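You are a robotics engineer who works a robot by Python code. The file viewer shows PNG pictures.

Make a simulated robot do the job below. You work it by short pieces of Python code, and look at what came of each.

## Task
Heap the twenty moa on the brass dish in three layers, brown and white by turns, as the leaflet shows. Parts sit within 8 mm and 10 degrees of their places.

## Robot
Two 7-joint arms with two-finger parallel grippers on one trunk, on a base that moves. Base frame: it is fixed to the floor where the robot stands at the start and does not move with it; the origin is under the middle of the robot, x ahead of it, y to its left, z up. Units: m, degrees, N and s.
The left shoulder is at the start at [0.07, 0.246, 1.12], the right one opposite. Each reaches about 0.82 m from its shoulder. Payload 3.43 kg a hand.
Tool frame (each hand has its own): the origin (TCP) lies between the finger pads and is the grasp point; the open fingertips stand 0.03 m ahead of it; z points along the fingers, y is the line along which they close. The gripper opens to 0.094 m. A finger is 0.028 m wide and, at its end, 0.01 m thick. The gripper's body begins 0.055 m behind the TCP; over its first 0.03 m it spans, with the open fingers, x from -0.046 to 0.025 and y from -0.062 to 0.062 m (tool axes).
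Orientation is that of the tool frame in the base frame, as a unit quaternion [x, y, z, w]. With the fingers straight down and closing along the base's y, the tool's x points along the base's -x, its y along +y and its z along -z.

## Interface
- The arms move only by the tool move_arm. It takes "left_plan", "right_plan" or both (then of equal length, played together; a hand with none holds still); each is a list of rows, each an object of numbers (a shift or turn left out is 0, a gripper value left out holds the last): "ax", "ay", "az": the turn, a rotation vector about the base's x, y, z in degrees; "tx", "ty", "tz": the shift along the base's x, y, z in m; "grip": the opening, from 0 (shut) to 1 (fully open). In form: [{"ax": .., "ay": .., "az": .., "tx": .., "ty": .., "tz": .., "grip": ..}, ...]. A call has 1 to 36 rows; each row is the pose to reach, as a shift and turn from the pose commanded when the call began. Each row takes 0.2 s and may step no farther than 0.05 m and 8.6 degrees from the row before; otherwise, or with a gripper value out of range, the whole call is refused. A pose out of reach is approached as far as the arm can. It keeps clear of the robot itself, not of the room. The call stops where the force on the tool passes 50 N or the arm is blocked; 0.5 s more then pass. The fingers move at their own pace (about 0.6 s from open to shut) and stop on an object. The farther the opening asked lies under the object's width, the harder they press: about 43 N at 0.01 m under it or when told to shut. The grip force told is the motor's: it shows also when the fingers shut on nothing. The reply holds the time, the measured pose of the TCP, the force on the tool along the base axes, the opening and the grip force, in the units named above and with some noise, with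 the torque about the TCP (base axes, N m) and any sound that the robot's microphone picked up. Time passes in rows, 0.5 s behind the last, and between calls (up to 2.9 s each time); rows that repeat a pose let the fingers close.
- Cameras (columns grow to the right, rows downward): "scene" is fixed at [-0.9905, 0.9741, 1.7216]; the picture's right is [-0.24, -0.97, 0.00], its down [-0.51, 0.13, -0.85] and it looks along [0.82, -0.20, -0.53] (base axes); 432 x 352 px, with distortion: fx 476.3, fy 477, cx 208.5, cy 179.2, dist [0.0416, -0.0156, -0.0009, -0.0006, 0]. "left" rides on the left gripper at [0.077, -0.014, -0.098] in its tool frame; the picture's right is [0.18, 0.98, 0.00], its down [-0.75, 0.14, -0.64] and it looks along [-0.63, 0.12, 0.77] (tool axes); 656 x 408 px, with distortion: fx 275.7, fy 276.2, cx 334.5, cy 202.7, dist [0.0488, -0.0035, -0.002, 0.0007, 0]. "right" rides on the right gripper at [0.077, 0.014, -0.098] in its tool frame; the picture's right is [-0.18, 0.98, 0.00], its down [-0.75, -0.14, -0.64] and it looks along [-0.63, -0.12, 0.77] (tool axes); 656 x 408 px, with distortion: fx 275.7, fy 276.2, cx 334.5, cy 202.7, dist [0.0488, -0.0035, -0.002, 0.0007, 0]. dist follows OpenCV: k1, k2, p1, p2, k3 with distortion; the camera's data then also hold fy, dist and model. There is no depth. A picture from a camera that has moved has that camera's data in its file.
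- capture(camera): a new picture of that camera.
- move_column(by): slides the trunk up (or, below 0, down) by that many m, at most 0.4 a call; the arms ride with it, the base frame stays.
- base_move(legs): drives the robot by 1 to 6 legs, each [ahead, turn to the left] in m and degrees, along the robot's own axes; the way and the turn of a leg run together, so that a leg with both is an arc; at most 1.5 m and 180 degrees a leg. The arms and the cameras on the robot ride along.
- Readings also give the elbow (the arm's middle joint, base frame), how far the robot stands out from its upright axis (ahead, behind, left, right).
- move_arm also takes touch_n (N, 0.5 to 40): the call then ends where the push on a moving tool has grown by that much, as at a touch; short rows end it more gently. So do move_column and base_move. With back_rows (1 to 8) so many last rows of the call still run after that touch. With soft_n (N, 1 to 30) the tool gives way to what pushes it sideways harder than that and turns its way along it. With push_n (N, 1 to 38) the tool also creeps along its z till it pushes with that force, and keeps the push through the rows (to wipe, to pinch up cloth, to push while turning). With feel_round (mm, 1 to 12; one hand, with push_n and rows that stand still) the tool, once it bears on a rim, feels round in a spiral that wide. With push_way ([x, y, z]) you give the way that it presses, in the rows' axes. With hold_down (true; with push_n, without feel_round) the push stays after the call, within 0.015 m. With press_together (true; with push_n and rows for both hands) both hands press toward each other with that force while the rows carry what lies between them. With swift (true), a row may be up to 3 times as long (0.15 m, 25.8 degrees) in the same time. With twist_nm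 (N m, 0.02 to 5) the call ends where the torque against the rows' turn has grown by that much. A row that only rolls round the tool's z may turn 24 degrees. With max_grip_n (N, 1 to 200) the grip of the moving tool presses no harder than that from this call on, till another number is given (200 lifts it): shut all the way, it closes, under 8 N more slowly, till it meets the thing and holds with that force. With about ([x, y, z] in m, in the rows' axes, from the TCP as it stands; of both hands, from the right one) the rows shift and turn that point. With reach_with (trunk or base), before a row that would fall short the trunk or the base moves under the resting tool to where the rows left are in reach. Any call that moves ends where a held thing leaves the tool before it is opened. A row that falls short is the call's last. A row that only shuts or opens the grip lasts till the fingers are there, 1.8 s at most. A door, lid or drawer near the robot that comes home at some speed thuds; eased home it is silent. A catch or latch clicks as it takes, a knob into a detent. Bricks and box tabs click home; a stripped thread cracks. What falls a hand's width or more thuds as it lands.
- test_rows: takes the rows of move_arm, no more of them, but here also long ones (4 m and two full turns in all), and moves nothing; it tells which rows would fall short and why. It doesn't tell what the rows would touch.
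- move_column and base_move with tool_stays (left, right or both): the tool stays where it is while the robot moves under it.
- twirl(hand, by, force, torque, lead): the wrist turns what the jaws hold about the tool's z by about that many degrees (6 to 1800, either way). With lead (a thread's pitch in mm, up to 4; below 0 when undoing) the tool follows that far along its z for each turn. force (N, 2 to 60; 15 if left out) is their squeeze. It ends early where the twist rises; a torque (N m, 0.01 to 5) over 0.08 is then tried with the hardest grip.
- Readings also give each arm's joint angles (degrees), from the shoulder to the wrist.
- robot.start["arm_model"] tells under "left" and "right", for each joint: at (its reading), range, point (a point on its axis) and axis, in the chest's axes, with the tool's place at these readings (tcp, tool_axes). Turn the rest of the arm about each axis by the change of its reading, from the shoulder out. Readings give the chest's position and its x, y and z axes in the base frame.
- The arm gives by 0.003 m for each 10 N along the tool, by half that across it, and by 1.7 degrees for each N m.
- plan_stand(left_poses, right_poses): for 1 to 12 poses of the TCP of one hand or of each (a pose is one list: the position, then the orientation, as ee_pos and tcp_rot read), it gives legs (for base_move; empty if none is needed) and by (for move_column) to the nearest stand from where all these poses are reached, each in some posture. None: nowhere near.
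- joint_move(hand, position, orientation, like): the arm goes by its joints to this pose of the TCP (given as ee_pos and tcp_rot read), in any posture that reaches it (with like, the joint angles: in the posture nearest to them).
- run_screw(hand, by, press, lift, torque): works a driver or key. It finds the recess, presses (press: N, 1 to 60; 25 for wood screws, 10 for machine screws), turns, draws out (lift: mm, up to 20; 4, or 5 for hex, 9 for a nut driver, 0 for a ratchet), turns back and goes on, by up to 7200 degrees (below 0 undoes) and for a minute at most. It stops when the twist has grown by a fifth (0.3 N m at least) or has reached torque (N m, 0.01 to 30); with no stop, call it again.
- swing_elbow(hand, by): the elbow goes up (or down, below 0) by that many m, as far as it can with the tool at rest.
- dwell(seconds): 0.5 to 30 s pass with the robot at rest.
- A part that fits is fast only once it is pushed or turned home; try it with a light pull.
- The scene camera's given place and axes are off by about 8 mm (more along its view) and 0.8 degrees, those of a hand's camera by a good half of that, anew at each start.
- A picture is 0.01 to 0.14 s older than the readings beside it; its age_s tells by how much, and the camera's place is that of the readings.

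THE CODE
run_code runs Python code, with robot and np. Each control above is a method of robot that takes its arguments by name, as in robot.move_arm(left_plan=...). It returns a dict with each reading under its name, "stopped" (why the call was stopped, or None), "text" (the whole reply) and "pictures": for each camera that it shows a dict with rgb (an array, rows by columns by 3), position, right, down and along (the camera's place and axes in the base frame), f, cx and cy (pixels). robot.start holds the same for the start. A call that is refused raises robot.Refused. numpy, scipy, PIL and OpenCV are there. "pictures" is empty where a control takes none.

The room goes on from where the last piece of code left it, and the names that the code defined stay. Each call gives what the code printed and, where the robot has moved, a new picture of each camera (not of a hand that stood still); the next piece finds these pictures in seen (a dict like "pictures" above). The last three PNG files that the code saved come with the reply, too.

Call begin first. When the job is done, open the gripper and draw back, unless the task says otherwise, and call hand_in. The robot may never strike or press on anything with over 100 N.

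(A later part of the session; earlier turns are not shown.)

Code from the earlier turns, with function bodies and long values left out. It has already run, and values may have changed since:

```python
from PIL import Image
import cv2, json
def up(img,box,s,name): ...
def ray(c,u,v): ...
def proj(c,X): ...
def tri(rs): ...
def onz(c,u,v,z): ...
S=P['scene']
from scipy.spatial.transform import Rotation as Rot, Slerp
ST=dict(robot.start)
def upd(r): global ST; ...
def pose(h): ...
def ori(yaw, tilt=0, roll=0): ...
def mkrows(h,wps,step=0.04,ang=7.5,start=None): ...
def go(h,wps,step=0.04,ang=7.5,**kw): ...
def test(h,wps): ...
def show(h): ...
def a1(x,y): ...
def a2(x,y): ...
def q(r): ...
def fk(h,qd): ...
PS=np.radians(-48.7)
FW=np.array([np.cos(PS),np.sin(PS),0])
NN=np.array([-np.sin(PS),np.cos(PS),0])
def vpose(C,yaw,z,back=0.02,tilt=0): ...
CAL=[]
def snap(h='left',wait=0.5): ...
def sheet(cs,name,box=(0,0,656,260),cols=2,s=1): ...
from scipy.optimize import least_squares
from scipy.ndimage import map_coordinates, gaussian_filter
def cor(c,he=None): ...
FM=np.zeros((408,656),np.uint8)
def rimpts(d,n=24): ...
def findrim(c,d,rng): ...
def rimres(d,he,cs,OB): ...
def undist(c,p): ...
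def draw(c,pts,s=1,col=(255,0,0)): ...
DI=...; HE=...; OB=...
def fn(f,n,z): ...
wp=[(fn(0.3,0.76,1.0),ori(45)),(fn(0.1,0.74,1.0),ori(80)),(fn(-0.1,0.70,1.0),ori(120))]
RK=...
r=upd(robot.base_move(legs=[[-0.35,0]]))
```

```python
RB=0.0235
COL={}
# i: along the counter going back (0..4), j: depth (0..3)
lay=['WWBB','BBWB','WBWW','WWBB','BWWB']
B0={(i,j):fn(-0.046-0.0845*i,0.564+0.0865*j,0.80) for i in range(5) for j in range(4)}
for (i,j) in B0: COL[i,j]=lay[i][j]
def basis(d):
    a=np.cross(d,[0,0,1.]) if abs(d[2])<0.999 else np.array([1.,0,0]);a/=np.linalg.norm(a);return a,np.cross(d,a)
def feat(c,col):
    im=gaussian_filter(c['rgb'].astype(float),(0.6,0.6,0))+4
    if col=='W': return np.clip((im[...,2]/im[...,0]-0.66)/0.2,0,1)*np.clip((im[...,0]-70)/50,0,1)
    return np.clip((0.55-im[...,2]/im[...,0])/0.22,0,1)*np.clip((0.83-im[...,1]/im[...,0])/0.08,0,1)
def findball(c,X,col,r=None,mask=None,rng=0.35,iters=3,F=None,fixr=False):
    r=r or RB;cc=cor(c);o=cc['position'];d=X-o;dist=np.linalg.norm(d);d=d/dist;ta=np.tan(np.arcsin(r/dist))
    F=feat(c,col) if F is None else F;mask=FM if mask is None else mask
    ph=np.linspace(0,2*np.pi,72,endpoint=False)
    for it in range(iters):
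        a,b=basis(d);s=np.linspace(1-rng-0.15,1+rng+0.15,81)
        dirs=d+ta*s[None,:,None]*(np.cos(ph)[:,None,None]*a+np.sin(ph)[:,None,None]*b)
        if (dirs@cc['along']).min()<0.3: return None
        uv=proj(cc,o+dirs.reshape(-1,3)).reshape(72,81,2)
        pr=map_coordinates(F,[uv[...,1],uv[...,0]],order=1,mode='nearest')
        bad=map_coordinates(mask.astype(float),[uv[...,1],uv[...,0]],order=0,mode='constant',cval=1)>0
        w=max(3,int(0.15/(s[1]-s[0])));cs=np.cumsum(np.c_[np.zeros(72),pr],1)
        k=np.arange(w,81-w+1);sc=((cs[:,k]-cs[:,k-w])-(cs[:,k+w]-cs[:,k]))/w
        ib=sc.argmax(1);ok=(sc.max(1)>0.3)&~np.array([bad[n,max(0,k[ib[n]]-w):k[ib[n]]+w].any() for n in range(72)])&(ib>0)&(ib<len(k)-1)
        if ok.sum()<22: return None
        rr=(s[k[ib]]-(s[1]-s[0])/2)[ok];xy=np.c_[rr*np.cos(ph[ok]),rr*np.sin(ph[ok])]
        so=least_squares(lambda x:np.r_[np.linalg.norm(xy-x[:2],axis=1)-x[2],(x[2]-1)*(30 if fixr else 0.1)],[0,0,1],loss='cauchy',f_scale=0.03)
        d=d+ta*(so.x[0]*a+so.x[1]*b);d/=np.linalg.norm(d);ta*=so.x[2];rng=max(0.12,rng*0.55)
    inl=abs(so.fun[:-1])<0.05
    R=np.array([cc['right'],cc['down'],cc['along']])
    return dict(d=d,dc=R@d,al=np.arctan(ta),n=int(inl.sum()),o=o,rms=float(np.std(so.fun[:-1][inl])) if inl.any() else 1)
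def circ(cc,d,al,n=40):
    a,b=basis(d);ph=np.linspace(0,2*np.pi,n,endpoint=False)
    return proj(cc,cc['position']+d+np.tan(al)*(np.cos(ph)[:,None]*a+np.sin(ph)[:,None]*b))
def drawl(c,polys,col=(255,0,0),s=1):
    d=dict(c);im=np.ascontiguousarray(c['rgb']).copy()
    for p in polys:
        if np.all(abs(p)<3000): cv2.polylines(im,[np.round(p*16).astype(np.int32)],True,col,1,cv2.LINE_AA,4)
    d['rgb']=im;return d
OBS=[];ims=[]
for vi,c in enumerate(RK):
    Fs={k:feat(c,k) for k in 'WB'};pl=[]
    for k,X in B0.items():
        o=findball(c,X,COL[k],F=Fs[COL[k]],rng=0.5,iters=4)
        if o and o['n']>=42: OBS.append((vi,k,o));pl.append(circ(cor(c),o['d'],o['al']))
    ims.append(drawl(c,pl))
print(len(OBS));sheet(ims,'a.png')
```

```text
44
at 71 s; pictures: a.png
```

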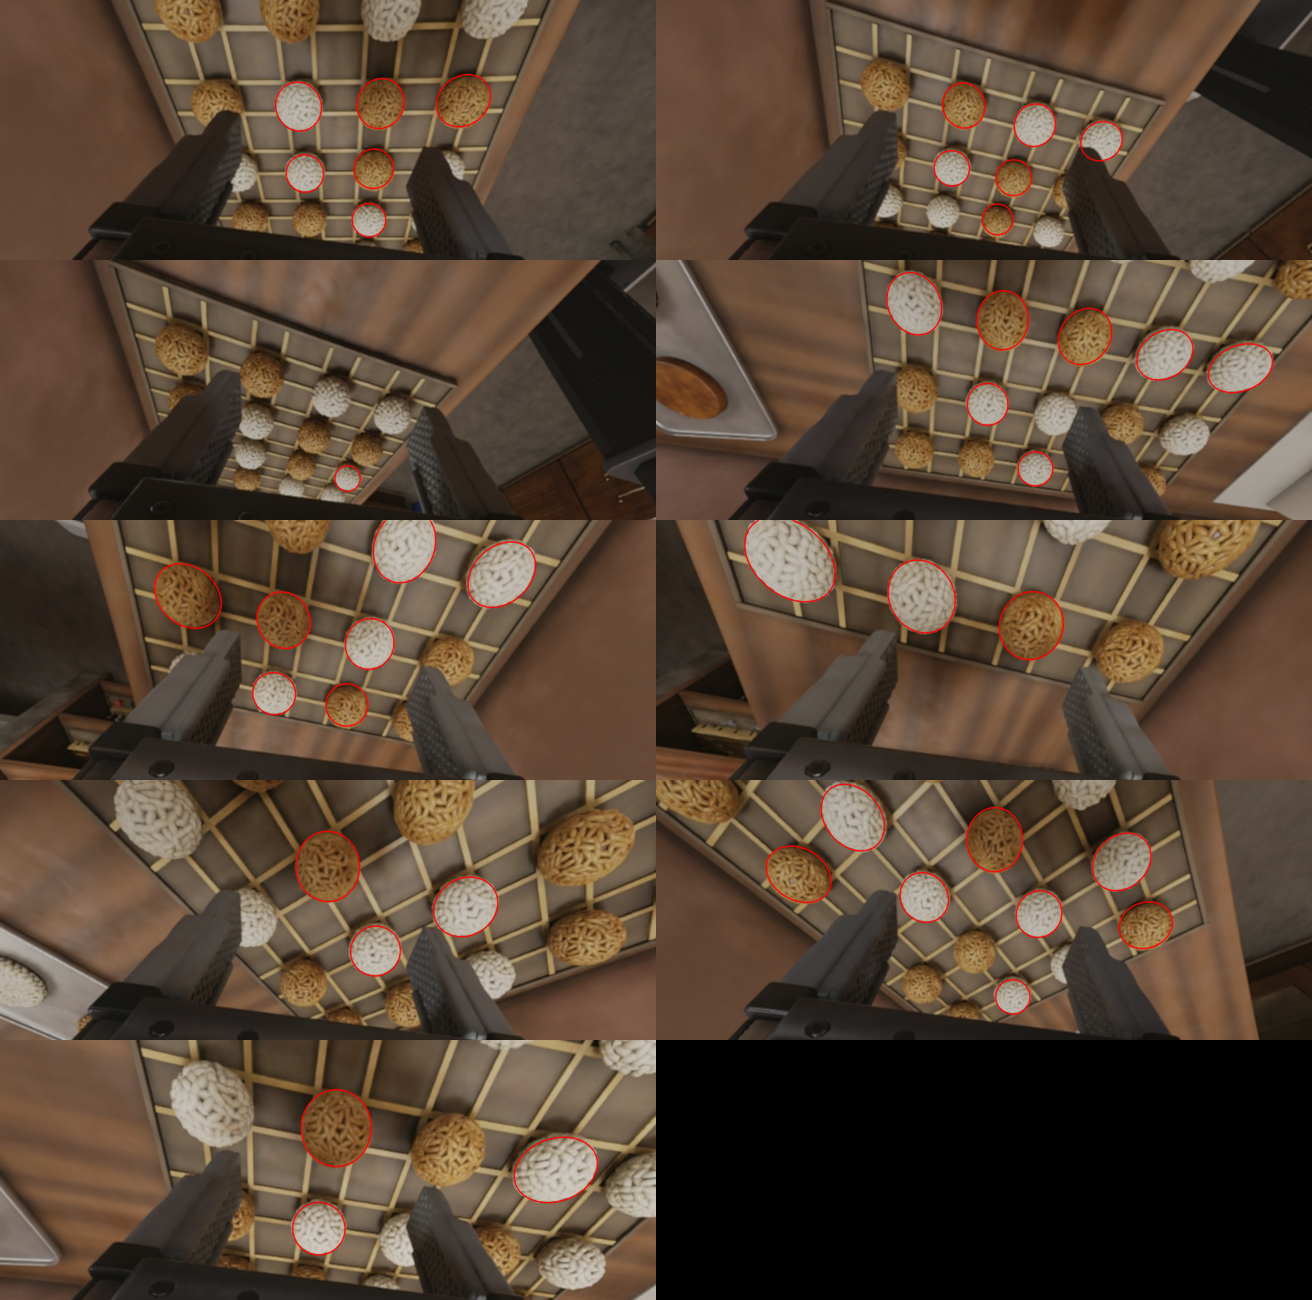

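```python
keys=list(B0);BP=dict(B0)
def camRo(c,he,dp=None):
    cc=cor(c,he);R=np.array([cc['right'],cc['down'],cc['along']]).T;o=cc['position']
    if dp is not None:
        t=c['tcp'][0];Q=Rot.from_rotvec(dp[3:]).as_matrix();o=t+Q@(o-t)+dp[:3];R=Q@R
    return R,o
def joint(OBS,he0):
    nb=len(keys);nv=len(RK);nc=len(CAL)
    def unp(x): return x[:6],x[6:12],x[12],x[13:15],x[15:15+3*nb].reshape(nb,3),x[15+3*nb:].reshape(nv+nc,6)
    OBa=[[np.array([dn for k,dn in ob if k==kk]).reshape(-1,3) for kk in range(4)] for ob in OB]
    def f(x):
        he,d,z,rr,B,dp=unp(x);res=[]
        cams=[camRo(c,he,dp[i]) for i,c in enumerate(RK+CAL)]
        for vi,k,o in OBS:
            R,oo=cams[vi];v=R.T@(B[keys.index(k)]-oo);ds=np.linalg.norm(v)
            a,b=basis(o['dc']);res+= [276*(v@a)/ds/0.5,276*(v@b)/ds/0.5,276*(np.arcsin(rr['WB'.index(COL[k])]/ds)-o['al'])/0.5]
        cx,cy,zz,th,a,b=d;u=np.array([np.cos(th),np.sin(th),0]);v=np.array([-np.sin(th),np.cos(th),0]);C=np.array([cx,cy,zz]);r2=[]
        for i in range(nc):
            R,oo=cams[nv+i]
            for kk,(e,l,t) in enumerate([(u,a,v),(-u,a,v),(v,b,u),(-v,b,u)]):
                nrm=np.cross(C+e*l-oo,t);nrm/=np.linalg.norm(nrm);r2.append(276*(OBa[i][kk]@(R.T@nrm))/1.2)
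        return np.r_[res,np.concatenate(r2),he[:3]/0.003,he[3:]/0.006,(B[:,2]-z)/0.0005,((B-np.array([BP[k] for k in keys]))[:,:2]/0.05).ravel(),(dp[:,:3]/0.0008).ravel(),(dp[:,3:]/0.002).ravel()]
    x0=np.r_[he0,DI,0.8,RB,RB,np.array([BP[k] for k in keys]).ravel(),np.zeros(6*(nv+nc))]
    s=least_squares(f,x0,loss='soft_l1',x_scale=0.001,max_nfev=25)
    cov=np.linalg.inv(s.jac.T@s.jac)
    return unp(s.x),s,np.sqrt(np.diag(cov))
for it in range(2):
    (he,d,z,rr,B,dp),s,sd=joint(OBS,HE)
    HE=he;DI=d;BP={k:B[i] for i,k in enumerate(keys)}
    print('he',he[:3].round(4),np.degrees(he[3:]).round(2),'sd',sd[:3].round(4),np.degrees(sd[3:6]).round(2));print('dish',d.round(4),np.degrees(d[3]).round(2),'z',z.round(4),'r',rr.round(4),np.median(abs(s.fun[:3*len(OBS)])))
    if it==0:
        OBS=[]
        for vi,c in enumerate(RK):
            Fs={k:feat(c,k) for k in 'WB'}
            for k,X in BP.items():
                o=findball(c,X,COL[k],r=rr.mean(),F=Fs[COL[k]],rng=0.3,iters=3)
                if o and o['n']>=40: OBS.append((vi,k,o))
        print(len(OBS))
print((dp[:,:3]*1000).round(1),np.degrees(dp[:,3:]).round(2))
for k in keys: print(k,COL[k],BP[k].round(4),round(BP[k]@FW,4),round(BP[k]@NN,4),sum(o[1]==k for o in OBS))
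```

```text
he [0.0021 0.001  0.0008] [-0.16 -0.08 -0.22] sd [0.0009 0.0022 0.0025] [0.15 0.2  0.24]
dish [ 0.8751  0.0968  0.8014 -1.1641  0.1043  0.0784] -66.7 z 0.807 r [0.0236 0.0246] 0.36155045450472645
48
he [ 0.0025  0.0021 -0.0003] [-0.19 -0.17 -0.2 ] sd [0.0009 0.0021 0.0024] [0.15 0.2  0.24]
dish [ 0.8751  0.0968  0.8038 -1.1653  0.104   0.0781] -66.77 z 0.8099 r [0.0234 0.0244] 0.4172794428869256
[[-0.2  0.1 -0. ]
 [-0.3  0.1  0.2]
 [ 0.6  0.1 -0.3]
 [-0.7  0.3 -0.4]
 [ 0.1 -0.1  0.6]
 [ 0.2 -0.3  0.4]
 [-0.2 -0.6 -0.2]
 [ 0.9 -0.1  0.3]
 [-0.3  0.3 -0.6]
 [-0.6  0.1 -0.3]
 [ 0.2  0.2 -0.2]
 [ 1.6  0.  -0.3]
 [-0.4 -0.  -0.8]
 [ 0.2 -0.5  0.3]
 [ 1.   0.5  0.6]
 [-2.  -0.5  0.7]
 [-0.2  0.1 -0. ]] [[-0.02  0.04 -0.17]
 [ 0.04  0.05  0.03]
 [ 0.   -0.05 -0.02]
 [-0.01  0.03  0.04]
 [-0.02 -0.01  0.07]
 [-0.02 -0.    0.  ]
 [-0.02  0.01  0.02]
 [ 0.02 -0.01 -0.11]
 [-0.02 -0.03  0.03]
 [ 0.02  0.04 -0.01]
 [ 0.01 -0.02  0.01]
 [-0.01 -0.03  0.02]
 [ 0.02  0.04 -0.02]
 [-0.02 -0.02  0.01]
 [ 0.04 -0.04 -0.01]
 [-0.03  0.04  0.01]
 [ 0.01  0.01  0.  ]]
(0, 0) W [0.3921 0.4098 0.81  ] -0.0491 0.565 2
(0, 1) W [0.4557 0.4664 0.811 ] -0.0496 0.6502 5
(0, 2) B [0.5184 0.5219 0.8093] -0.0499 0.7339 3
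(0, 3) B [0.5847 0.5745 0.8099] -0.0457 0.8184 1
(1, 0) B [0.34   0.4718 0.8096] -0.13 0.5668 2
(1, 1) B [0.4022 0.5272 0.8073] -0.1306 0.6501 6
(1, 2) W [0.4661 0.5837 0.8113] -0.1309 0.7354 7
(1, 3) B [0.5275 0.6364 0.8098] -0.13 0.8163 2
(2, 0) W [0.2788 0.5367 0.8099] -0.2192 0.5637 1
(2, 1) B [0.3483 0.5875 0.8093] -0.2115 0.6494 4
(2, 2) W [0.4125 0.6454 0.8104] -0.2127 0.7358 4
(2, 3) W [0.4768 0.7017 0.81  ] -0.2125 0.8214 2
(3, 0) W [0.2302 0.5952 0.8099] -0.2952 0.5658 1
(3, 1) W [0.2939 0.6524 0.8101] -0.2961 0.6514 4
(3, 2) B [0.356  0.7114 0.8099] -0.2995 0.737 0
(3, 3) B [0.421  0.7685 0.8099] -0.2995 0.8235 0
(4, 0) B [0.1789 0.6545 0.8099] -0.3736 0.5664 1
(4, 1) W [0.2409 0.7142 0.8099] -0.3776 0.6524 1
(4, 2) W [0.3041 0.7722 0.8099] -0.3794 0.7381 2
(4, 3) B [0.3652 0.832  0.8099] -0.384 0.8235 0
at 71 s; pictures: none, as the robot has not moved
```

```python
go('left',[(fn(0.12,0.66,0.90),ori(41))])
FG=[snap()]
def grip(g,n=4,h='left',**kw): return upd(robot.move_arm(**{h+'_plan':[dict(grip=float(g))]*n},**kw))
for g in (0.5,0.2,0.0):
    grip(g);FG.append(snap());print(ST['left_grip_width'],ST['left_gripper_force'])
sheet(FG,'a.png',box=(150,90,510,260),cols=2,s=2.5)
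up(seen['right']['rgb'],(100,90,560,270),3,'b.png')
```

```text
0.047 0.0
0.0191 0.1
0.0 31.8
at 78 s; pictures: scene, left, a.png, b.png
```

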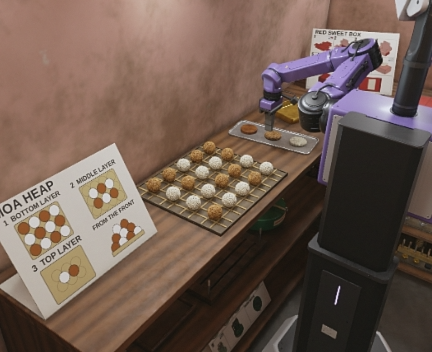

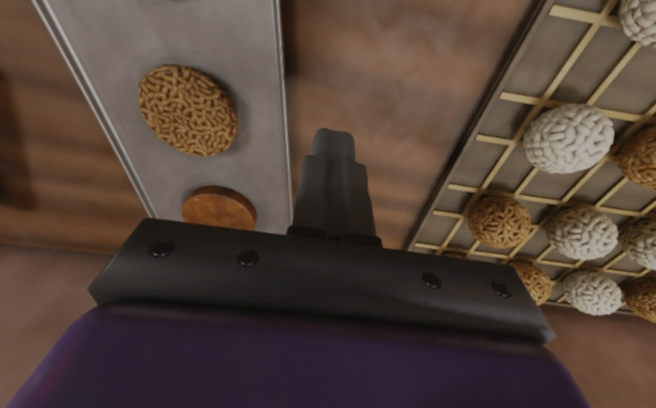

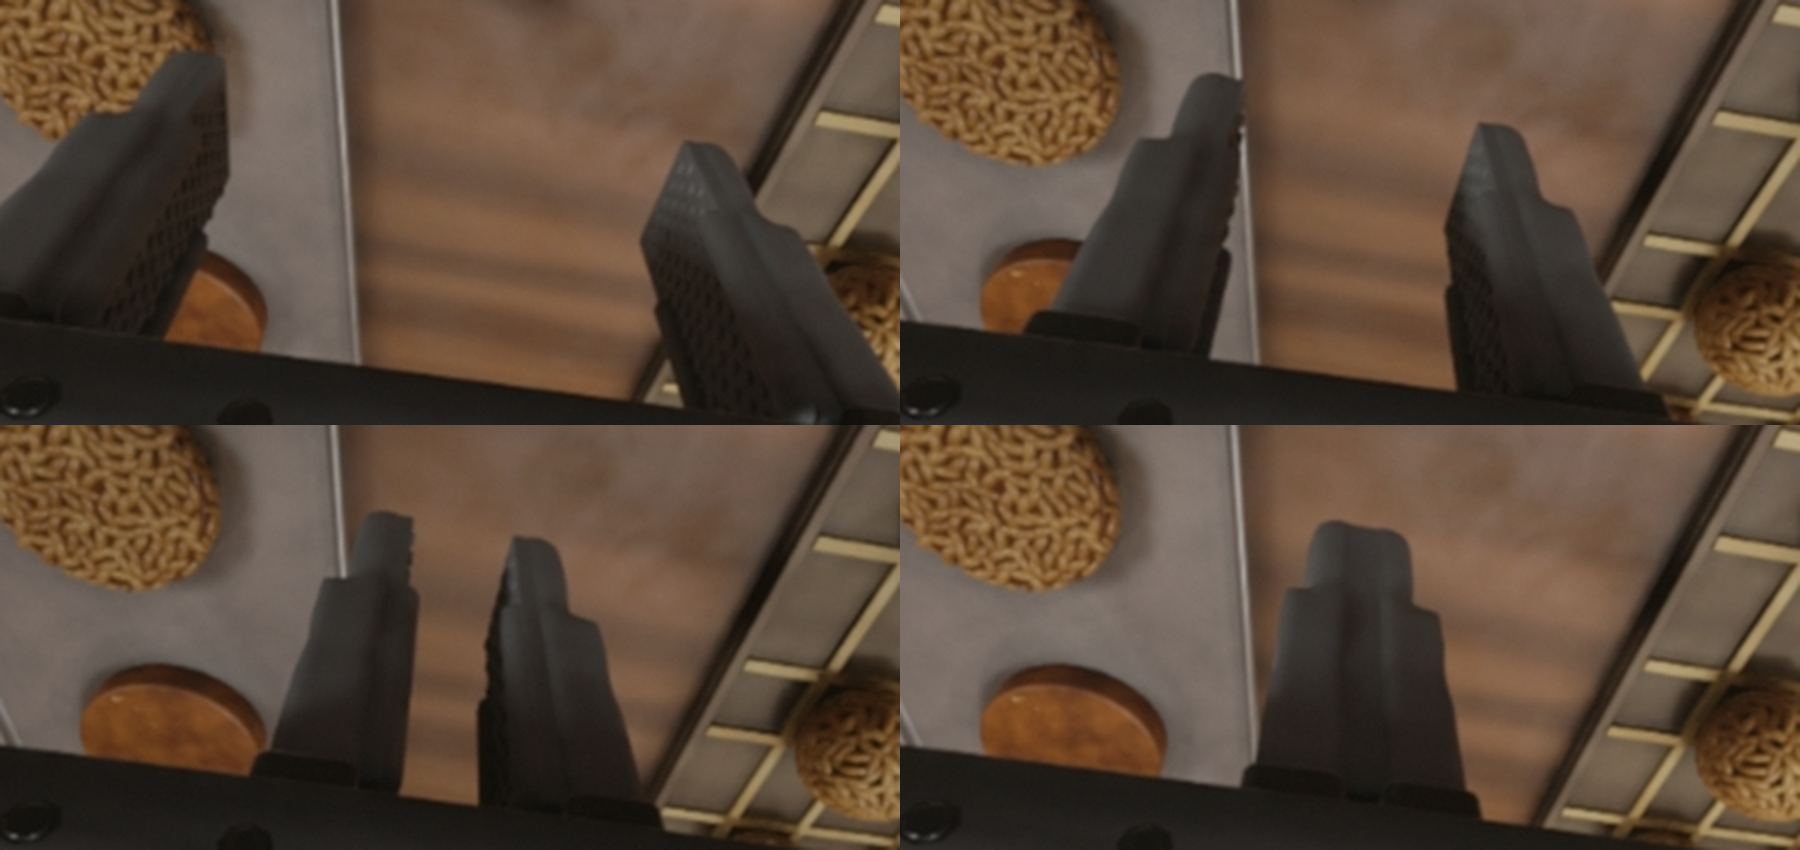

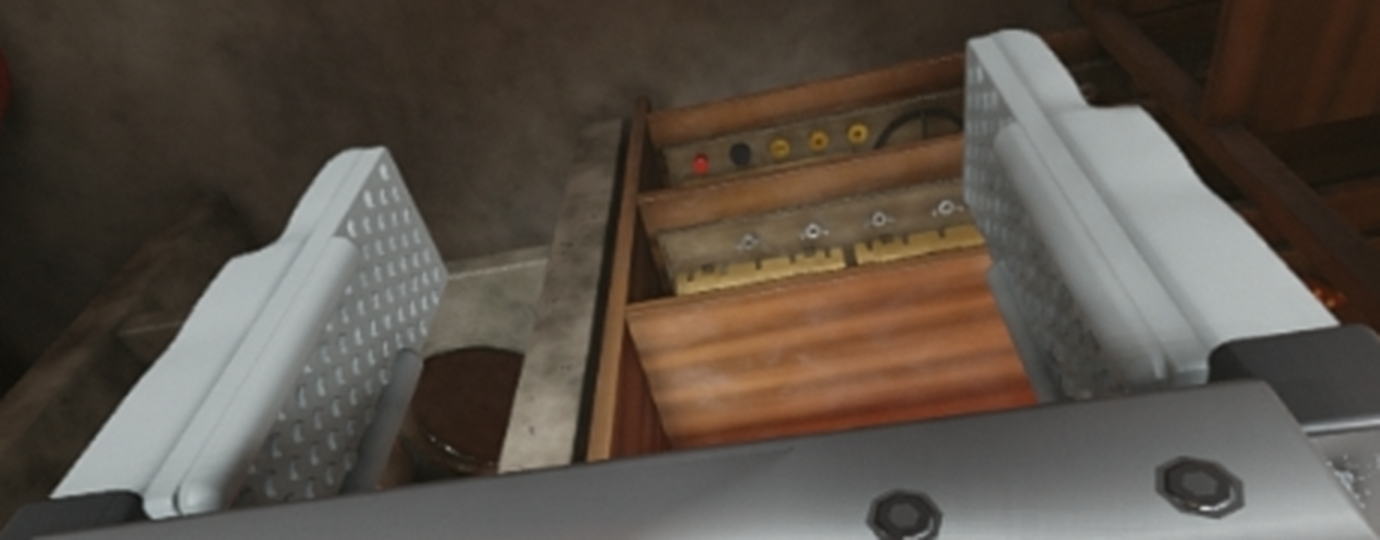

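```python
def toolray(c,u,v,he=None):
    o,d=ray(cor(c,he),u,v);p,r=c['tcp'];return r.inv().apply(o-p),r.inv().apply(d)
def px(i,x,y): return 150+(x-900*(i%2))/2.5-0.5+0.2,90+(y-425*(i//2))/2.5-0.5+0.2
def ftri(obs,he=None):
    rs=[]
    for i,sg,x,y in obs:
        o,d=toolray(FG[i],*px(i,x,y),he);rs.append((o-np.array([0,sg*FG[i]['w']/2,0]),d))
    X,e=tri(rs);return X.round(4),np.round(e,4)
near=[(0,-1,224,55),(0,1,686,142),(1,-1,1243,79),(1,1,1480,124),(2,-1,413,518),(2,1,514,537)]
far=[(0,-1,229,175),(0,1,640,241),(1,1,1445,228)]
for he in (np.zeros(6),HE):
    print(ftri(near,he),ftri(far,he))
print('outer step',ftri([(0,1,797,228),(1,1,1573,210),(2,1,597,623),(3,1,1438,612)]),ftri([(0,-1,92,114),(1,-1,1140,140),(2,-1,325,578),(3,-1,1288,589)]))
print('step root',ftri([(0,1,757,211),(1,1,1541,200),(2,1,569,613),(3,1,1413,603)]),ftri([(0,-1,132,112),(1,-1,1172,136),(2,-1,347,577),(3,-1,1307,588)]))
```

```text
(array([ 0.0172, -0.0038,  0.0316]), array([0.002 , 0.0015, 0.0004, 0.0013, 0.0007, 0.0013])) (array([-0.0089, -0.0041,  0.0328]), array([0.0011, 0.001 , 0.002 ]))
(array([ 0.0157, -0.0016,  0.0299]), array([0.0019, 0.0016, 0.0004, 0.0013, 0.0007, 0.0013])) (array([-0.0104, -0.0019,  0.0309]), array([0.001 , 0.0011, 0.002 ]))
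outer step (array([0.014 , 0.0129, 0.0048]), array([0.0017, 0.0009, 0.0008, 0.0007])) (array([ 0.0161, -0.0143,  0.001 ]), array([0.0014, 0.0007, 0.0006, 0.0005]))
step root (array([0.0105, 0.0098, 0.0131]), array([0.0025, 0.0012, 0.001 , 0.001 ])) (array([ 0.0132, -0.0111,  0.008 ]), array([0.0018, 0.0005, 0.001 , 0.0009]))
at 78 s; pictures: none, as the robot has not moved
```

```python
c=FG[3]
for p in [(286,20),(290,200),(540,15),(410,245)]:
    X=onz(cor(c),*p,0.785);print(round(X@FW,3),round(X@NN,3))
go('left',[(fn(0.09,0.64,0.84),ori(41))]);show('left')
r=go('left',[(fn(0.09,0.64,0.785),ori(41),None,0.002)],touch_n=3);show('left');print(r['text'])
r=upd(robot.dwell(seconds=0.6));show('left')
TT=snap(wait=0)
```

```text
0.16 0.615
0.147 0.766
0.003 0.587
0.004 0.808
left [0.5405 0.3551 0.8371] ypr [41.   0.2  0.2] F [-1.0, -1.3, -0.1] w 0.0 32.3 [107.3, -9.2, -61.8, 122.2, 107.0, -70.3, 2.0]
STOPPED: stopped in row 18 (left hand): the force on the tool changed by as much as was asked; the commanded pose now lies on the row's line, as far along as the tool got
left [0.5409 0.3558 0.8116] ypr [41.  -0.2 -0.1] F [0.3, -0.2, 0.4] w 0.0 32.9 [105.1, -7.0, -58.4, 120.4, 109.8, -66.8, -0.8]
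time_s: 83.4
left_ee_pos: [0.5409, 0.3558, 0.8116]
left_tcp_rot: [-0.35, 0.937, 0.0, 0.002]
left_ft_force: [0.3, -0.2, 0.4]
left_moment: [0.01, 0.02, 0.0]
left_grip_width: 0.0
left_gripper_force: 32.9
left_joint angles: [105.1, -7.0, -58.4, 120.4, 109.8, -66.8, -0.8]
left_elbow: [0.3734, 0.1262, 1.1809]
right_ee_pos: [0.1504, -0.0975, 1.0787]
right_tcp_rot: [0.422, 0.907, 0.001, -0.001]
right_ft_force: [0.3, 0.3, -0.1]
right_moment: [-0.03, 0.0, 0.01]
right_grip_width: 0.0941
right_gripper_force: 0.3
right_joint angles: [131.3, 36.2, 73.7, 116.1, -24.4, -102.5, 105.7]
right_elbow: [-0.1651, -0.2136, 1.2809]
left joints allow a turn about the tool's z of: [200.0, -170.0]
trunk travel left (down, up): [-0.702, 0.138]
robot x, y, heading: [-0.0324, 0.2456, -49.8]
stands out: [0.437, 0.272, 0.561, 0.463]
chest position: [-0.035, 0.2459, 1.1222]
chest axes: [[0.647, -0.7625, -0.0001], [0.7625, 0.647, 0.0], [0.0001, -0.0001, 1.0]]
stopped in row 18 (left hand): the force on the tool changed by as much as was asked; the commanded pose now lies on the row's line, as far along as the tool got
left [0.5408 0.3558 0.8116] ypr [41.  -0.2 -0.1] F [0.1, -0.4, 0.4] w 0.0 33.2 [105.0, -7.0, -58.4, 120.4, 109.8, -66.7, -0.8]
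at 84 s; pictures: scene, left
```

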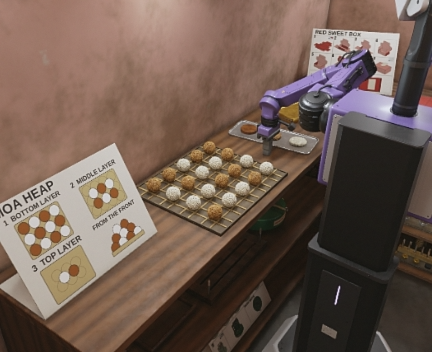

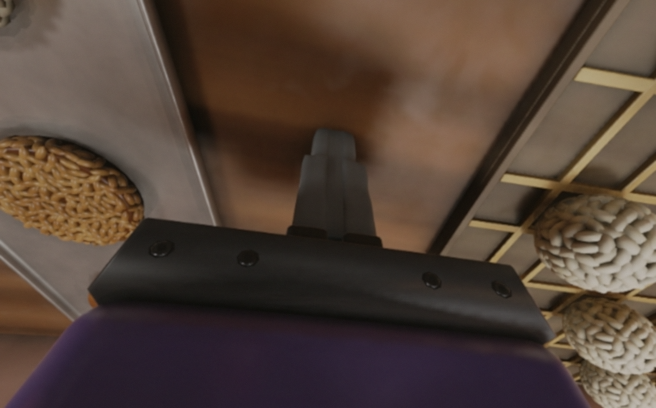

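```python
def rel(d,n=3,h='left',**kw):
    row=dict(tx=float(d[0]),ty=float(d[1]),tz=float(d[2]))
    return upd(robot.move_arm(**{h+'_plan':[row]*n},**kw))
for i in range(8):
    r=rel([0,0,-0.001]);print(r['left_ee_pos'],r['left_ft_force'])
    if r['left_ft_force'][2]>4: break
r=rel([0,0,0.03],n=1);show('left')
```

```text
[0.5411, 0.3562, 0.8096] [0.1, 0.4, 0.1]
[0.5411, 0.3562, 0.8096] [0.0, 0.5, 4.8]
left [0.5396 0.3556 0.8377] ypr [41.  -0.2 -0.1] F [0.4, 0.4, 0.2] w 0.0 32.3 [109.0, -8.6, -60.9, 122.8, 106.0, -68.2, 0.7]
at 86 s; pictures: scene, left
```

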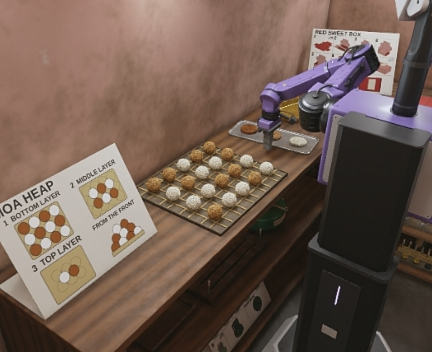

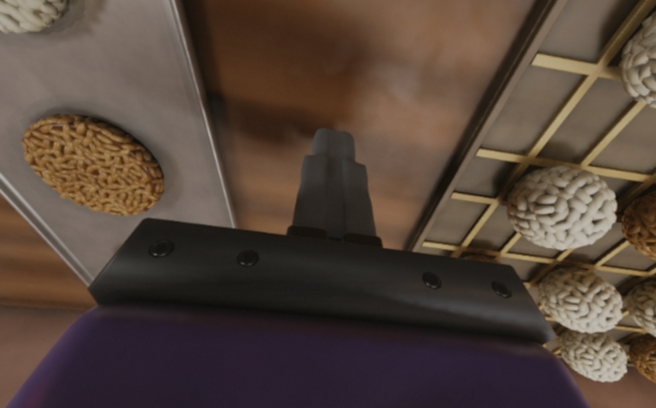

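```python
def fres(he,e,hw):
    out=[]
    for obs,sx in ((near,1),(far,-1)):
        for i,sg,x,y in obs:
            o,d=toolray(FG[i],*px(i,x,y),he);X=np.array([sx*hw,sg*(FG[i]['w']/2+e),0.03])
            a,b=basis(d);v=X-o;out+=[276*(v@a)/np.linalg.norm(v),276*(v@b)/np.linalg.norm(v)]
    return np.array(out)
def joint2(OBS,he0):
    nb=len(keys);nv=len(RK);nc=len(CAL)
    def unp(x): return x[:6],x[6:12],x[12],x[13:15],x[15:17],x[17:17+3*nb].reshape(nb,3),x[17+3*nb:].reshape(nv+nc,6)
    OBa=[[np.array([dn for k,dn in ob if k==kk]).reshape(-1,3) for kk in range(4)] for ob in OB]
    def f(x):
        he,d,z,rr,fe,B,dp=unp(x);res=[]
        cams=[camRo(c,he,dp[i]) for i,c in enumerate(RK+CAL)]
        for vi,k,o in OBS:
            R,oo=cams[vi];v=R.T@(B[keys.index(k)]-oo);ds=np.linalg.norm(v)
            a,b=basis(o['dc']);res+= [276*(v@a)/ds/0.5,276*(v@b)/ds/0.5,276*(np.arcsin(rr['WB'.index(COL[k])]/ds)-o['al'])/0.5]
        cx,cy,zz,th,a,b=d;u=np.array([np.cos(th),np.sin(th),0]);v=np.array([-np.sin(th),np.cos(th),0]);C=np.array([cx,cy,zz]);r2=[]
        for i in range(nc):
            R,oo=cams[nv+i]
            for kk,(e,l,t) in enumerate([(u,a,v),(-u,a,v),(v,b,u),(-v,b,u)]):
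                nrm=np.cross(C+e*l-oo,t);nrm/=np.linalg.norm(nrm);r2.append(276*(OBa[i][kk]@(R.T@nrm))/1.2)
        return np.r_[res,np.concatenate(r2),he[:3]/0.003,he[3:]/0.006,(B[:,2]-z)/0.0005,((B-np.array([BP[k] for k in keys]))[:,:2]/0.05).ravel(),(dp[:,:3]/0.0008).ravel(),(dp[:,3:]/0.002).ravel(),fres(he,*fe)/1.5]
    x0=np.r_[he0,DI,0.809,RB,RB,0.001,0.0135,np.array([BP[k] for k in keys]).ravel(),np.zeros(6*(nv+nc))]
    s=least_squares(f,x0,loss='soft_l1',x_scale=0.001,max_nfev=25)
    return unp(s.x),s,np.sqrt(np.diag(np.linalg.inv(s.jac.T@s.jac)))
(he,d,z,rr,fe,B,dp),s,sd=joint2(OBS,HE)
print('he',he[:3].round(4),np.degrees(he[3:]).round(2),'sd',sd[:3].round(4),np.degrees(sd[3:6]).round(2));print('dish',d.round(4),np.degrees(d[3]).round(2),'z',z.round(4),'r',rr.round(4),fe,fres(he,*fe).round(1))
HE=he;DI=d;BP={k:B[i] for i,k in enumerate(keys)}
grip(1.0)
wp=[(fn(0.09,0.64,0.98),ori(41)),(fn(-0.15,0.70,1.0),ori(70,10)),(fn(-0.42,0.62,1.03),ori(95,35))]
r=robot.test_rows(left_plan=mkrows('left',wp));print(r['text'])
for p in [(470/3,695/3),(135/3,957/3)]:
    X=onz(S,*p,0.78);print(X@FW,X@NN)
```

```text
he [ 0.0038  0.0053 -0.0038] [-0.17 -0.32 -0.37] sd [0.0006 0.0007 0.0015] [0.14 0.18 0.24]
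dish [ 0.8752  0.0969  0.8086 -1.1636  0.104   0.0781] -66.67 z 0.8144 r [0.0234 0.0244] [0.00113234 0.01307744] [ 4.   2.3 -0.3  2.9  0.3 -0.5  0.1 -1.3 -0.1 -0.7  0.4 -1.   2.5  0.7
  1.2  2.3  0.9 -2.4]
every row is in reach
-0.498076769958284 0.7198627028637153
-0.9305583801256241 0.721215676455286
at 88 s; pictures: scene, left
```

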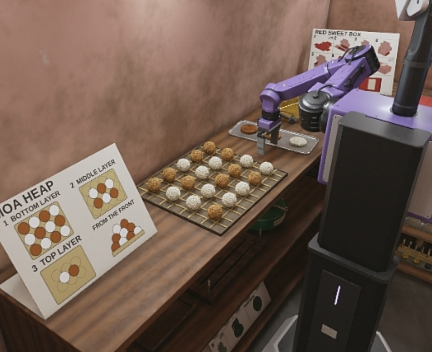

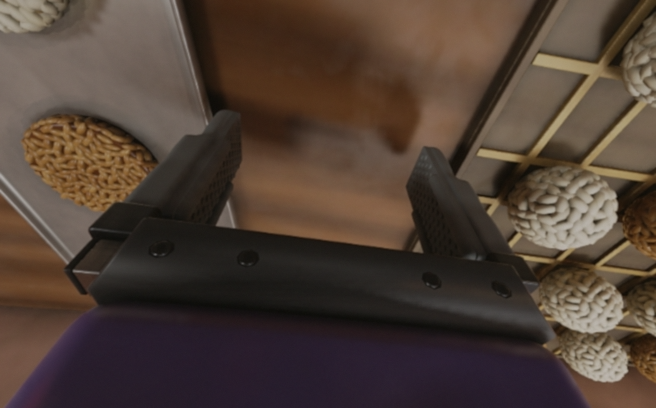

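```python
wp=[(fn(0.09,0.66,0.98),ori(41)),(fn(-0.15,0.72,1.02),ori(70,10)),(fn(-0.36,0.64,1.04),ori(100,35))]
r=robot.test_rows(left_plan=mkrows('left',wp));print(r['text'])
if 'short' not in r['text']:
    go('left',wp);show('left');c=snap()
    Image.fromarray(c['rgb'][::-1,::-1]).resize((1312,816),Image.LANCZOS).save('a.png')
```

```text
every row is in reach
left [0.2435 0.6898 1.0418] ypr [100.2 -34.7  -0.4] F [-0.8, -0.6, -0.5] w 0.0938 0.1 [121.2, 31.1, -122.8, 143.9, 99.8, -56.9, -25.2]
at 92 s; pictures: scene, left, a.png
```

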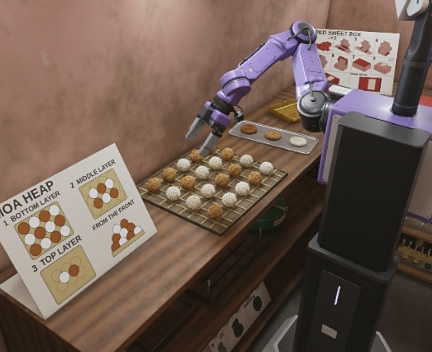

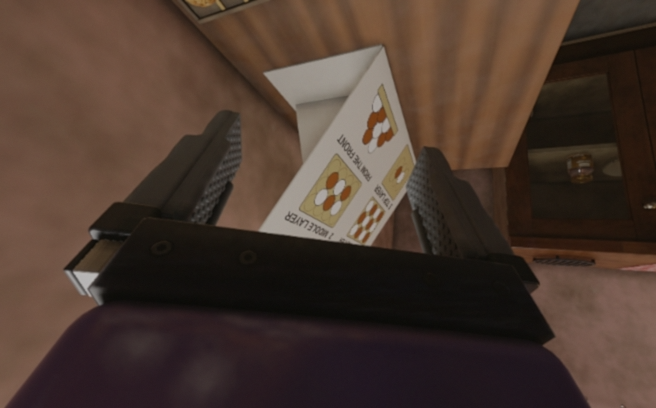

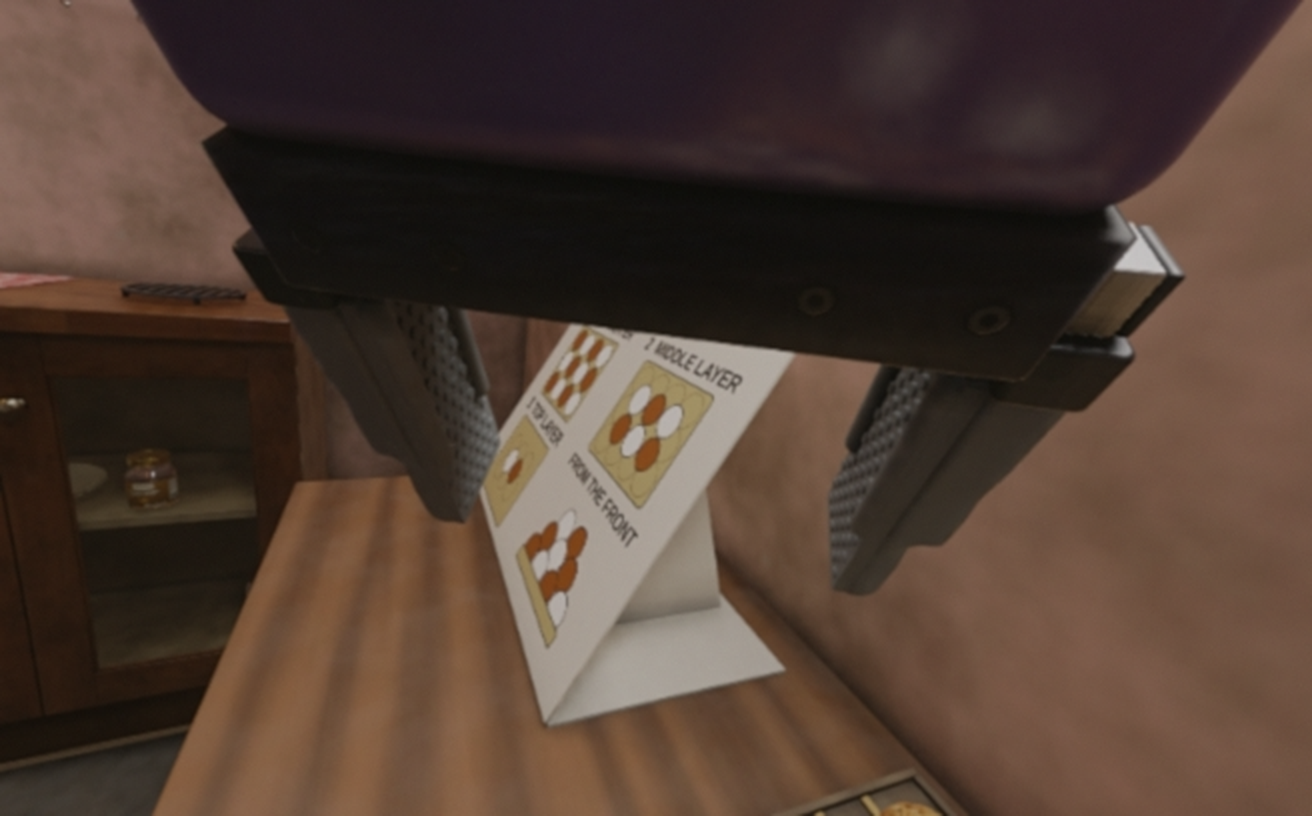

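```python
wp=[(fn(-0.40,0.58,1.06),ori(120,5)),(fn(-0.46,0.50,1.06),ori(135,0))]
r=robot.test_rows(left_plan=mkrows('left',wp));print(r['text'])
if 'short' not in r['text']:
    go('left',wp);show('left')
else:
    wp=[(fn(-0.38,0.62,1.06),ori(135,0))]
    r=robot.test_rows(left_plan=mkrows('left',wp));print(r['text'])
    if 'short' not in r['text']: go('left',wp);show('left')
c=snap()
d=drawl(c,[proj(cor(c),[fn(-0.5,0.41,0),fn(-1.0,0.41,0),fn(-1.0,-0.15,0),fn(-0.5,-0.15,0)])])
Image.fromarray((255*(d['rgb']/255)**0.7).astype(np.uint8)).resize((1312,816),Image.LANCZOS).save('a.png')
```

```text
every row is in reach
left [0.0726 0.678  1.0581] ypr [ 1.346e+02 -1.000e-01  2.000e-01] F [-0.1, -0.6, 0.5] w 0.0938 0.1 [118.6, 99.9, -142.0, 118.8, 142.7, -148.3, 26.6]
at 95 s; pictures: scene, left, a.png
```

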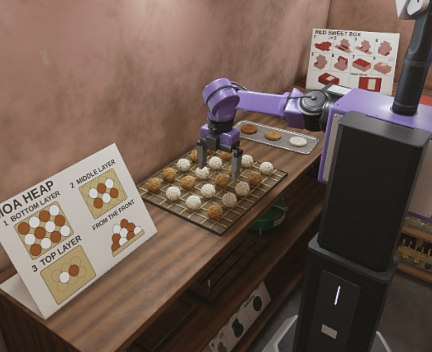

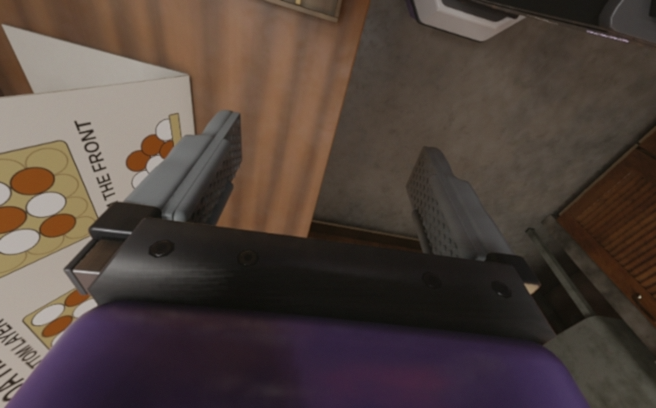

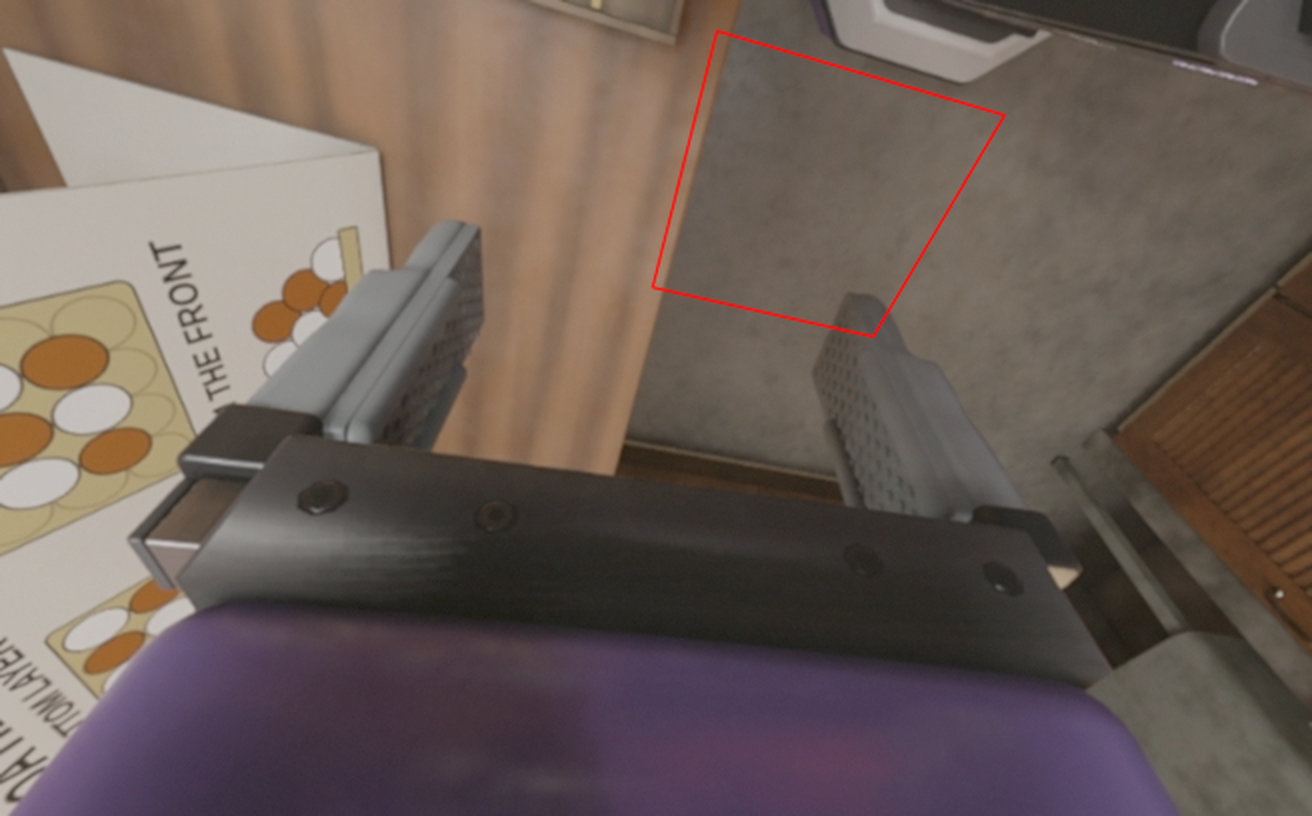

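```python
def basefn():
    x,y,h=ST['robot x, y, heading'];b=np.array([x,y,0]);return b@FW,b@NN,h-np.degrees(PS)
def drive(ft,nt=0.13):
    f,n,h=basefn();d=ft-f
    if abs(d)<0.02: return
    th=np.clip(np.degrees(np.arctan((nt-n)/d)),-2.5,2.5)
    legs=[]
    if abs(n+d*np.tan(np.radians(h))-nt)>0.012: legs.append([0,float(th-h)])
    legs.append([float(d),0])
    r=upd(robot.base_move(legs=legs));print('base',np.round(basefn(),3))
    assert not r['stopped']
def gos(wps,h='left',**kw):
    r=robot.test_rows(**{h+'_plan':mkrows(h,wps)})
    assert 'short' not in r['text'],r['text']
    return go(h,wps,**kw)
gos([(fn(-0.35,0.68,1.05),ori(110)),(fn(-0.1,0.74,1.02),ori(70)),(fn(0.14,0.70,0.98),ori(23.3))]);show('left')
drive(0.14);show('left');print(ST['left_elbow'])
```

```text
left [0.6184 0.3576 0.9838] ypr [23.5 -0.   0.2] F [0.0, 0.3, 0.3] w 0.0938 0.0 [89.7, -7.4, -97.6, 106.5, 128.9, -119.9, 14.9]
base [ 0.134  0.13  -1.2  ]
left [0.8414 0.0925 0.9826] ypr [23.3 -0.2  0.2] F [0.6, 0.0, 0.5] w 0.0938 0.0 [89.7, -7.4, -97.6, 106.5, 128.9, -119.9, 14.8]
[0.5991, -0.1399, 1.1264]
at 103 s; pictures: scene, right, left
```

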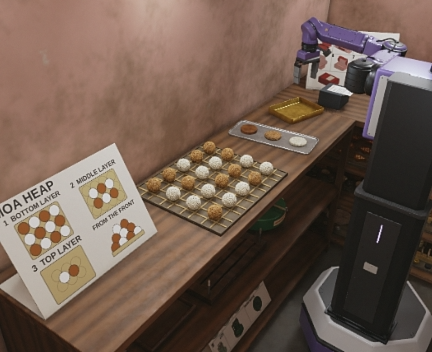

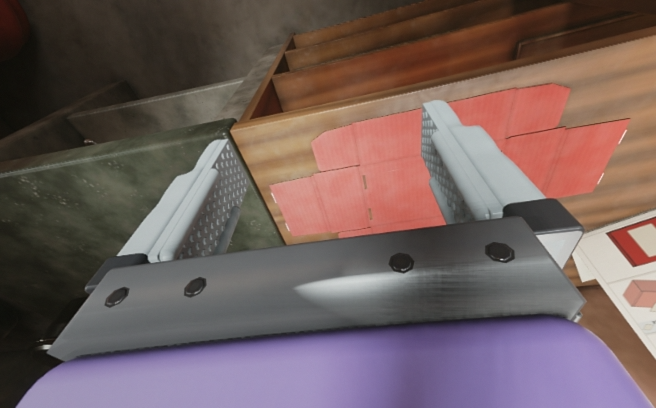

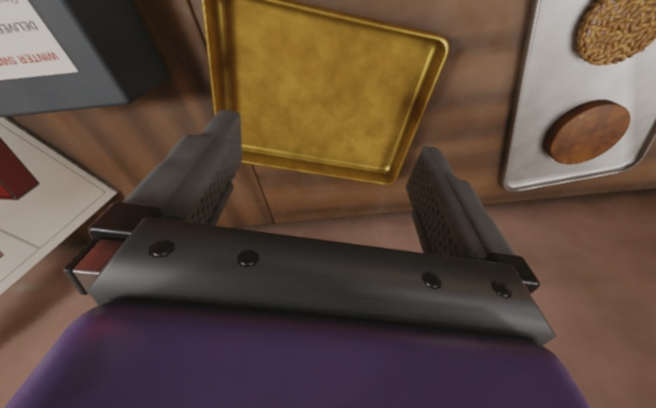

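```python
r=upd(robot.swing_elbow(hand='left',by=0.2));show('left');print(ST['left_elbow'])
TH=np.degrees(DI[3]);U=np.array([np.cos(DI[3]),np.sin(DI[3]),0]);W=np.array([-np.sin(DI[3]),np.cos(DI[3]),0]);DC=np.array([DI[0],DI[1],0])
def dsh(u,v,z): return DC+U*u+W*v+np.array([0,0,z])
def touch(u,v,z0,yaw):
    gos([(dsh(u,v,z0+0.03),ori(yaw),0.1)]);gos([(dsh(u,v,z0),ori(yaw),0.1,0.015)])
    r=go('left',[(dsh(u,v,z0-0.03),ori(yaw),None,0.0015)],touch_n=2.5);show('left')
    for i in range(5):
        r=rel([0,0,-0.0008]);print(r['left_ee_pos'],r['left_ft_force'])
        if r['left_ft_force'][2]>2.5: break
    rel([0,0,0.04],n=1)
touch(0,0,0.83,TH+90)
```

```text
left [0.841  0.0928 0.983 ] ypr [23.3 -0.3  0.2] F [-0.7, 0.2, 0.2] w 0.0938 0.0 [136.4, 1.1, -63.1, 106.5, 64.1, -69.0, 9.4]
[0.5801, -0.0513, 1.3278]
STOPPED: stopped in row 13 (left hand): the force on the tool changed by as much as was asked; the commanded pose now lies on the row's line, as far along as the tool got
left [0.8751 0.0978 0.8144] ypr [23.2  0.2 -0.1] F [0.2, 0.7, 0.8] w 0.0095 0.2 [117.0, 18.4, -49.0, 93.1, 69.7, -52.0, 0.0]
[0.875, 0.0979, 0.8143] [1.7, -1.3, 3.0]
at 112 s; pictures: scene, left
```

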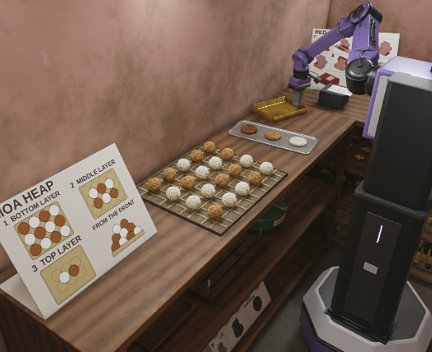

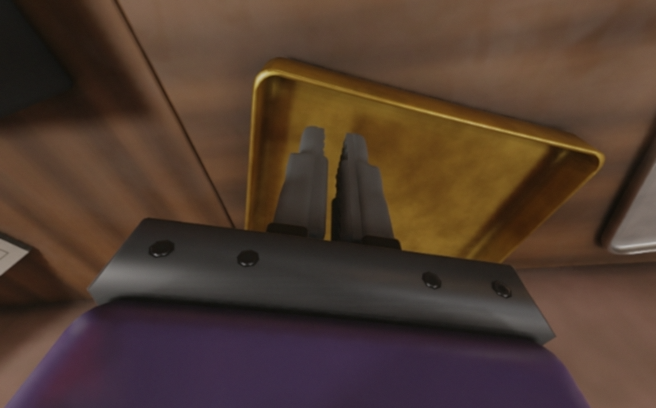

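```python
old=seen
show('left');print(ST['text'])
c=snap(wait=1.0);s2=robot.capture(camera='scene')['pictures']['scene']
print(ST['text'])
sheet([S,old['scene'],s2],'a.png',box=(230,60,350,150),cols=3,s=5)
sheet([draw(c,proj(cor(c),[x[1] for x in rimpts(DI)]))],'b.png',box=(0,0,656,408),cols=1,s=2)
```

```text
left [0.8737 0.0969 0.855 ] ypr [23.3  0.2 -0.2] F [0.1, 0.7, -0.6] w 0.0098 0.0 [122.3, 15.8, -52.4, 96.0, 67.4, -55.1, 2.2]
time_s: 112.0
left_ee_pos: [0.8737, 0.0969, 0.855]
left_tcp_rot: [-0.202, 0.979, -0.002, -0.001]
left_ft_force: [0.1, 0.7, -0.6]
left_moment: [-0.01, -0.03, 0.0]
left_grip_width: 0.0098
left_gripper_force: 0.0
left_joint angles: [122.3, 15.8, -52.4, 96.0, 67.4, -55.1, 2.2]
left_elbow: [0.6496, -0.0302, 1.2572]
right_ee_pos: [0.3705, -0.3611, 1.0791]
right_tcp_rot: [0.424, 0.906, 0.001, -0.001]
right_ft_force: [0.1, -0.3, -0.1]
right_moment: [-0.01, -0.04, 0.03]
right_grip_width: 0.0941
right_gripper_force: 0.0
right_joint angles: [130.9, 36.2, 73.4, 116.5, -25.3, -101.8, 105.5]
right_elbow: [0.053, -0.4746, 1.2819]
left joints allow a turn about the tool's z of: [240.0, -170.0]
trunk travel left (down, up): [-0.708, 0.132]
robot x, y, heading: [0.1854, -0.0148, -49.9]
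stands out: [0.437, 0.272, 0.654, 0.464]
chest position: [0.1853, -0.0174, 1.1271]
chest axes: [[0.6426, -0.7662, 0.0], [0.7662, 0.6426, 0.0003], [-0.0003, -0.0002, 1.0]]
time_s: 113.0
left_ee_pos: [0.8739, 0.0971, 0.8548]
left_tcp_rot: [-0.202, 0.979, -0.002, -0.001]
left_ft_force: [0.8, 0.3, -0.4]
left_mean force: [-0.26, 0.12, -0.17]
left_moment: [0.01, 0.0, 0.0]
left_grip_width: 0.0098
left_gripper_force: 0.0
left_joint angles: [122.4, 15.8, -52.4, 96.1, 67.5, -55.1, 2.1]
left_elbow: [0.6496, -0.0302, 1.2572]
right_ee_pos: [0.3709, -0.361, 1.0791]
right_tcp_rot: [0.424, 0.906, 0.001, -0.001]
right_ft_force: [0.0, 0.8, -0.4]
right_mean force: [-0.15, -0.11, 0.03]
right_moment: [0.0, -0.02, 0.02]
right_grip_width: 0.0941
right_gripper_force: 0.2
right_joint angles: [130.9, 36.2, 73.4, 116.5, -25.3, -101.8, 105.5]
right_elbow: [0.053, -0.4746, 1.2819]
trunk travel left (down, up): [-0.708, 0.132]
robot x, y, heading: [0.1855, -0.0148, -49.9]
stands out: [0.437, 0.272, 0.654, 0.464]
chest position: [0.1856, -0.0173, 1.1272]
chest axes: [[0.6426, -0.7662, -0.0001], [0.7662, 0.6426, 0.0], [0.0, -0.0001, 1.0]]
at 113 s; pictures: scene, a.png, b.png
```

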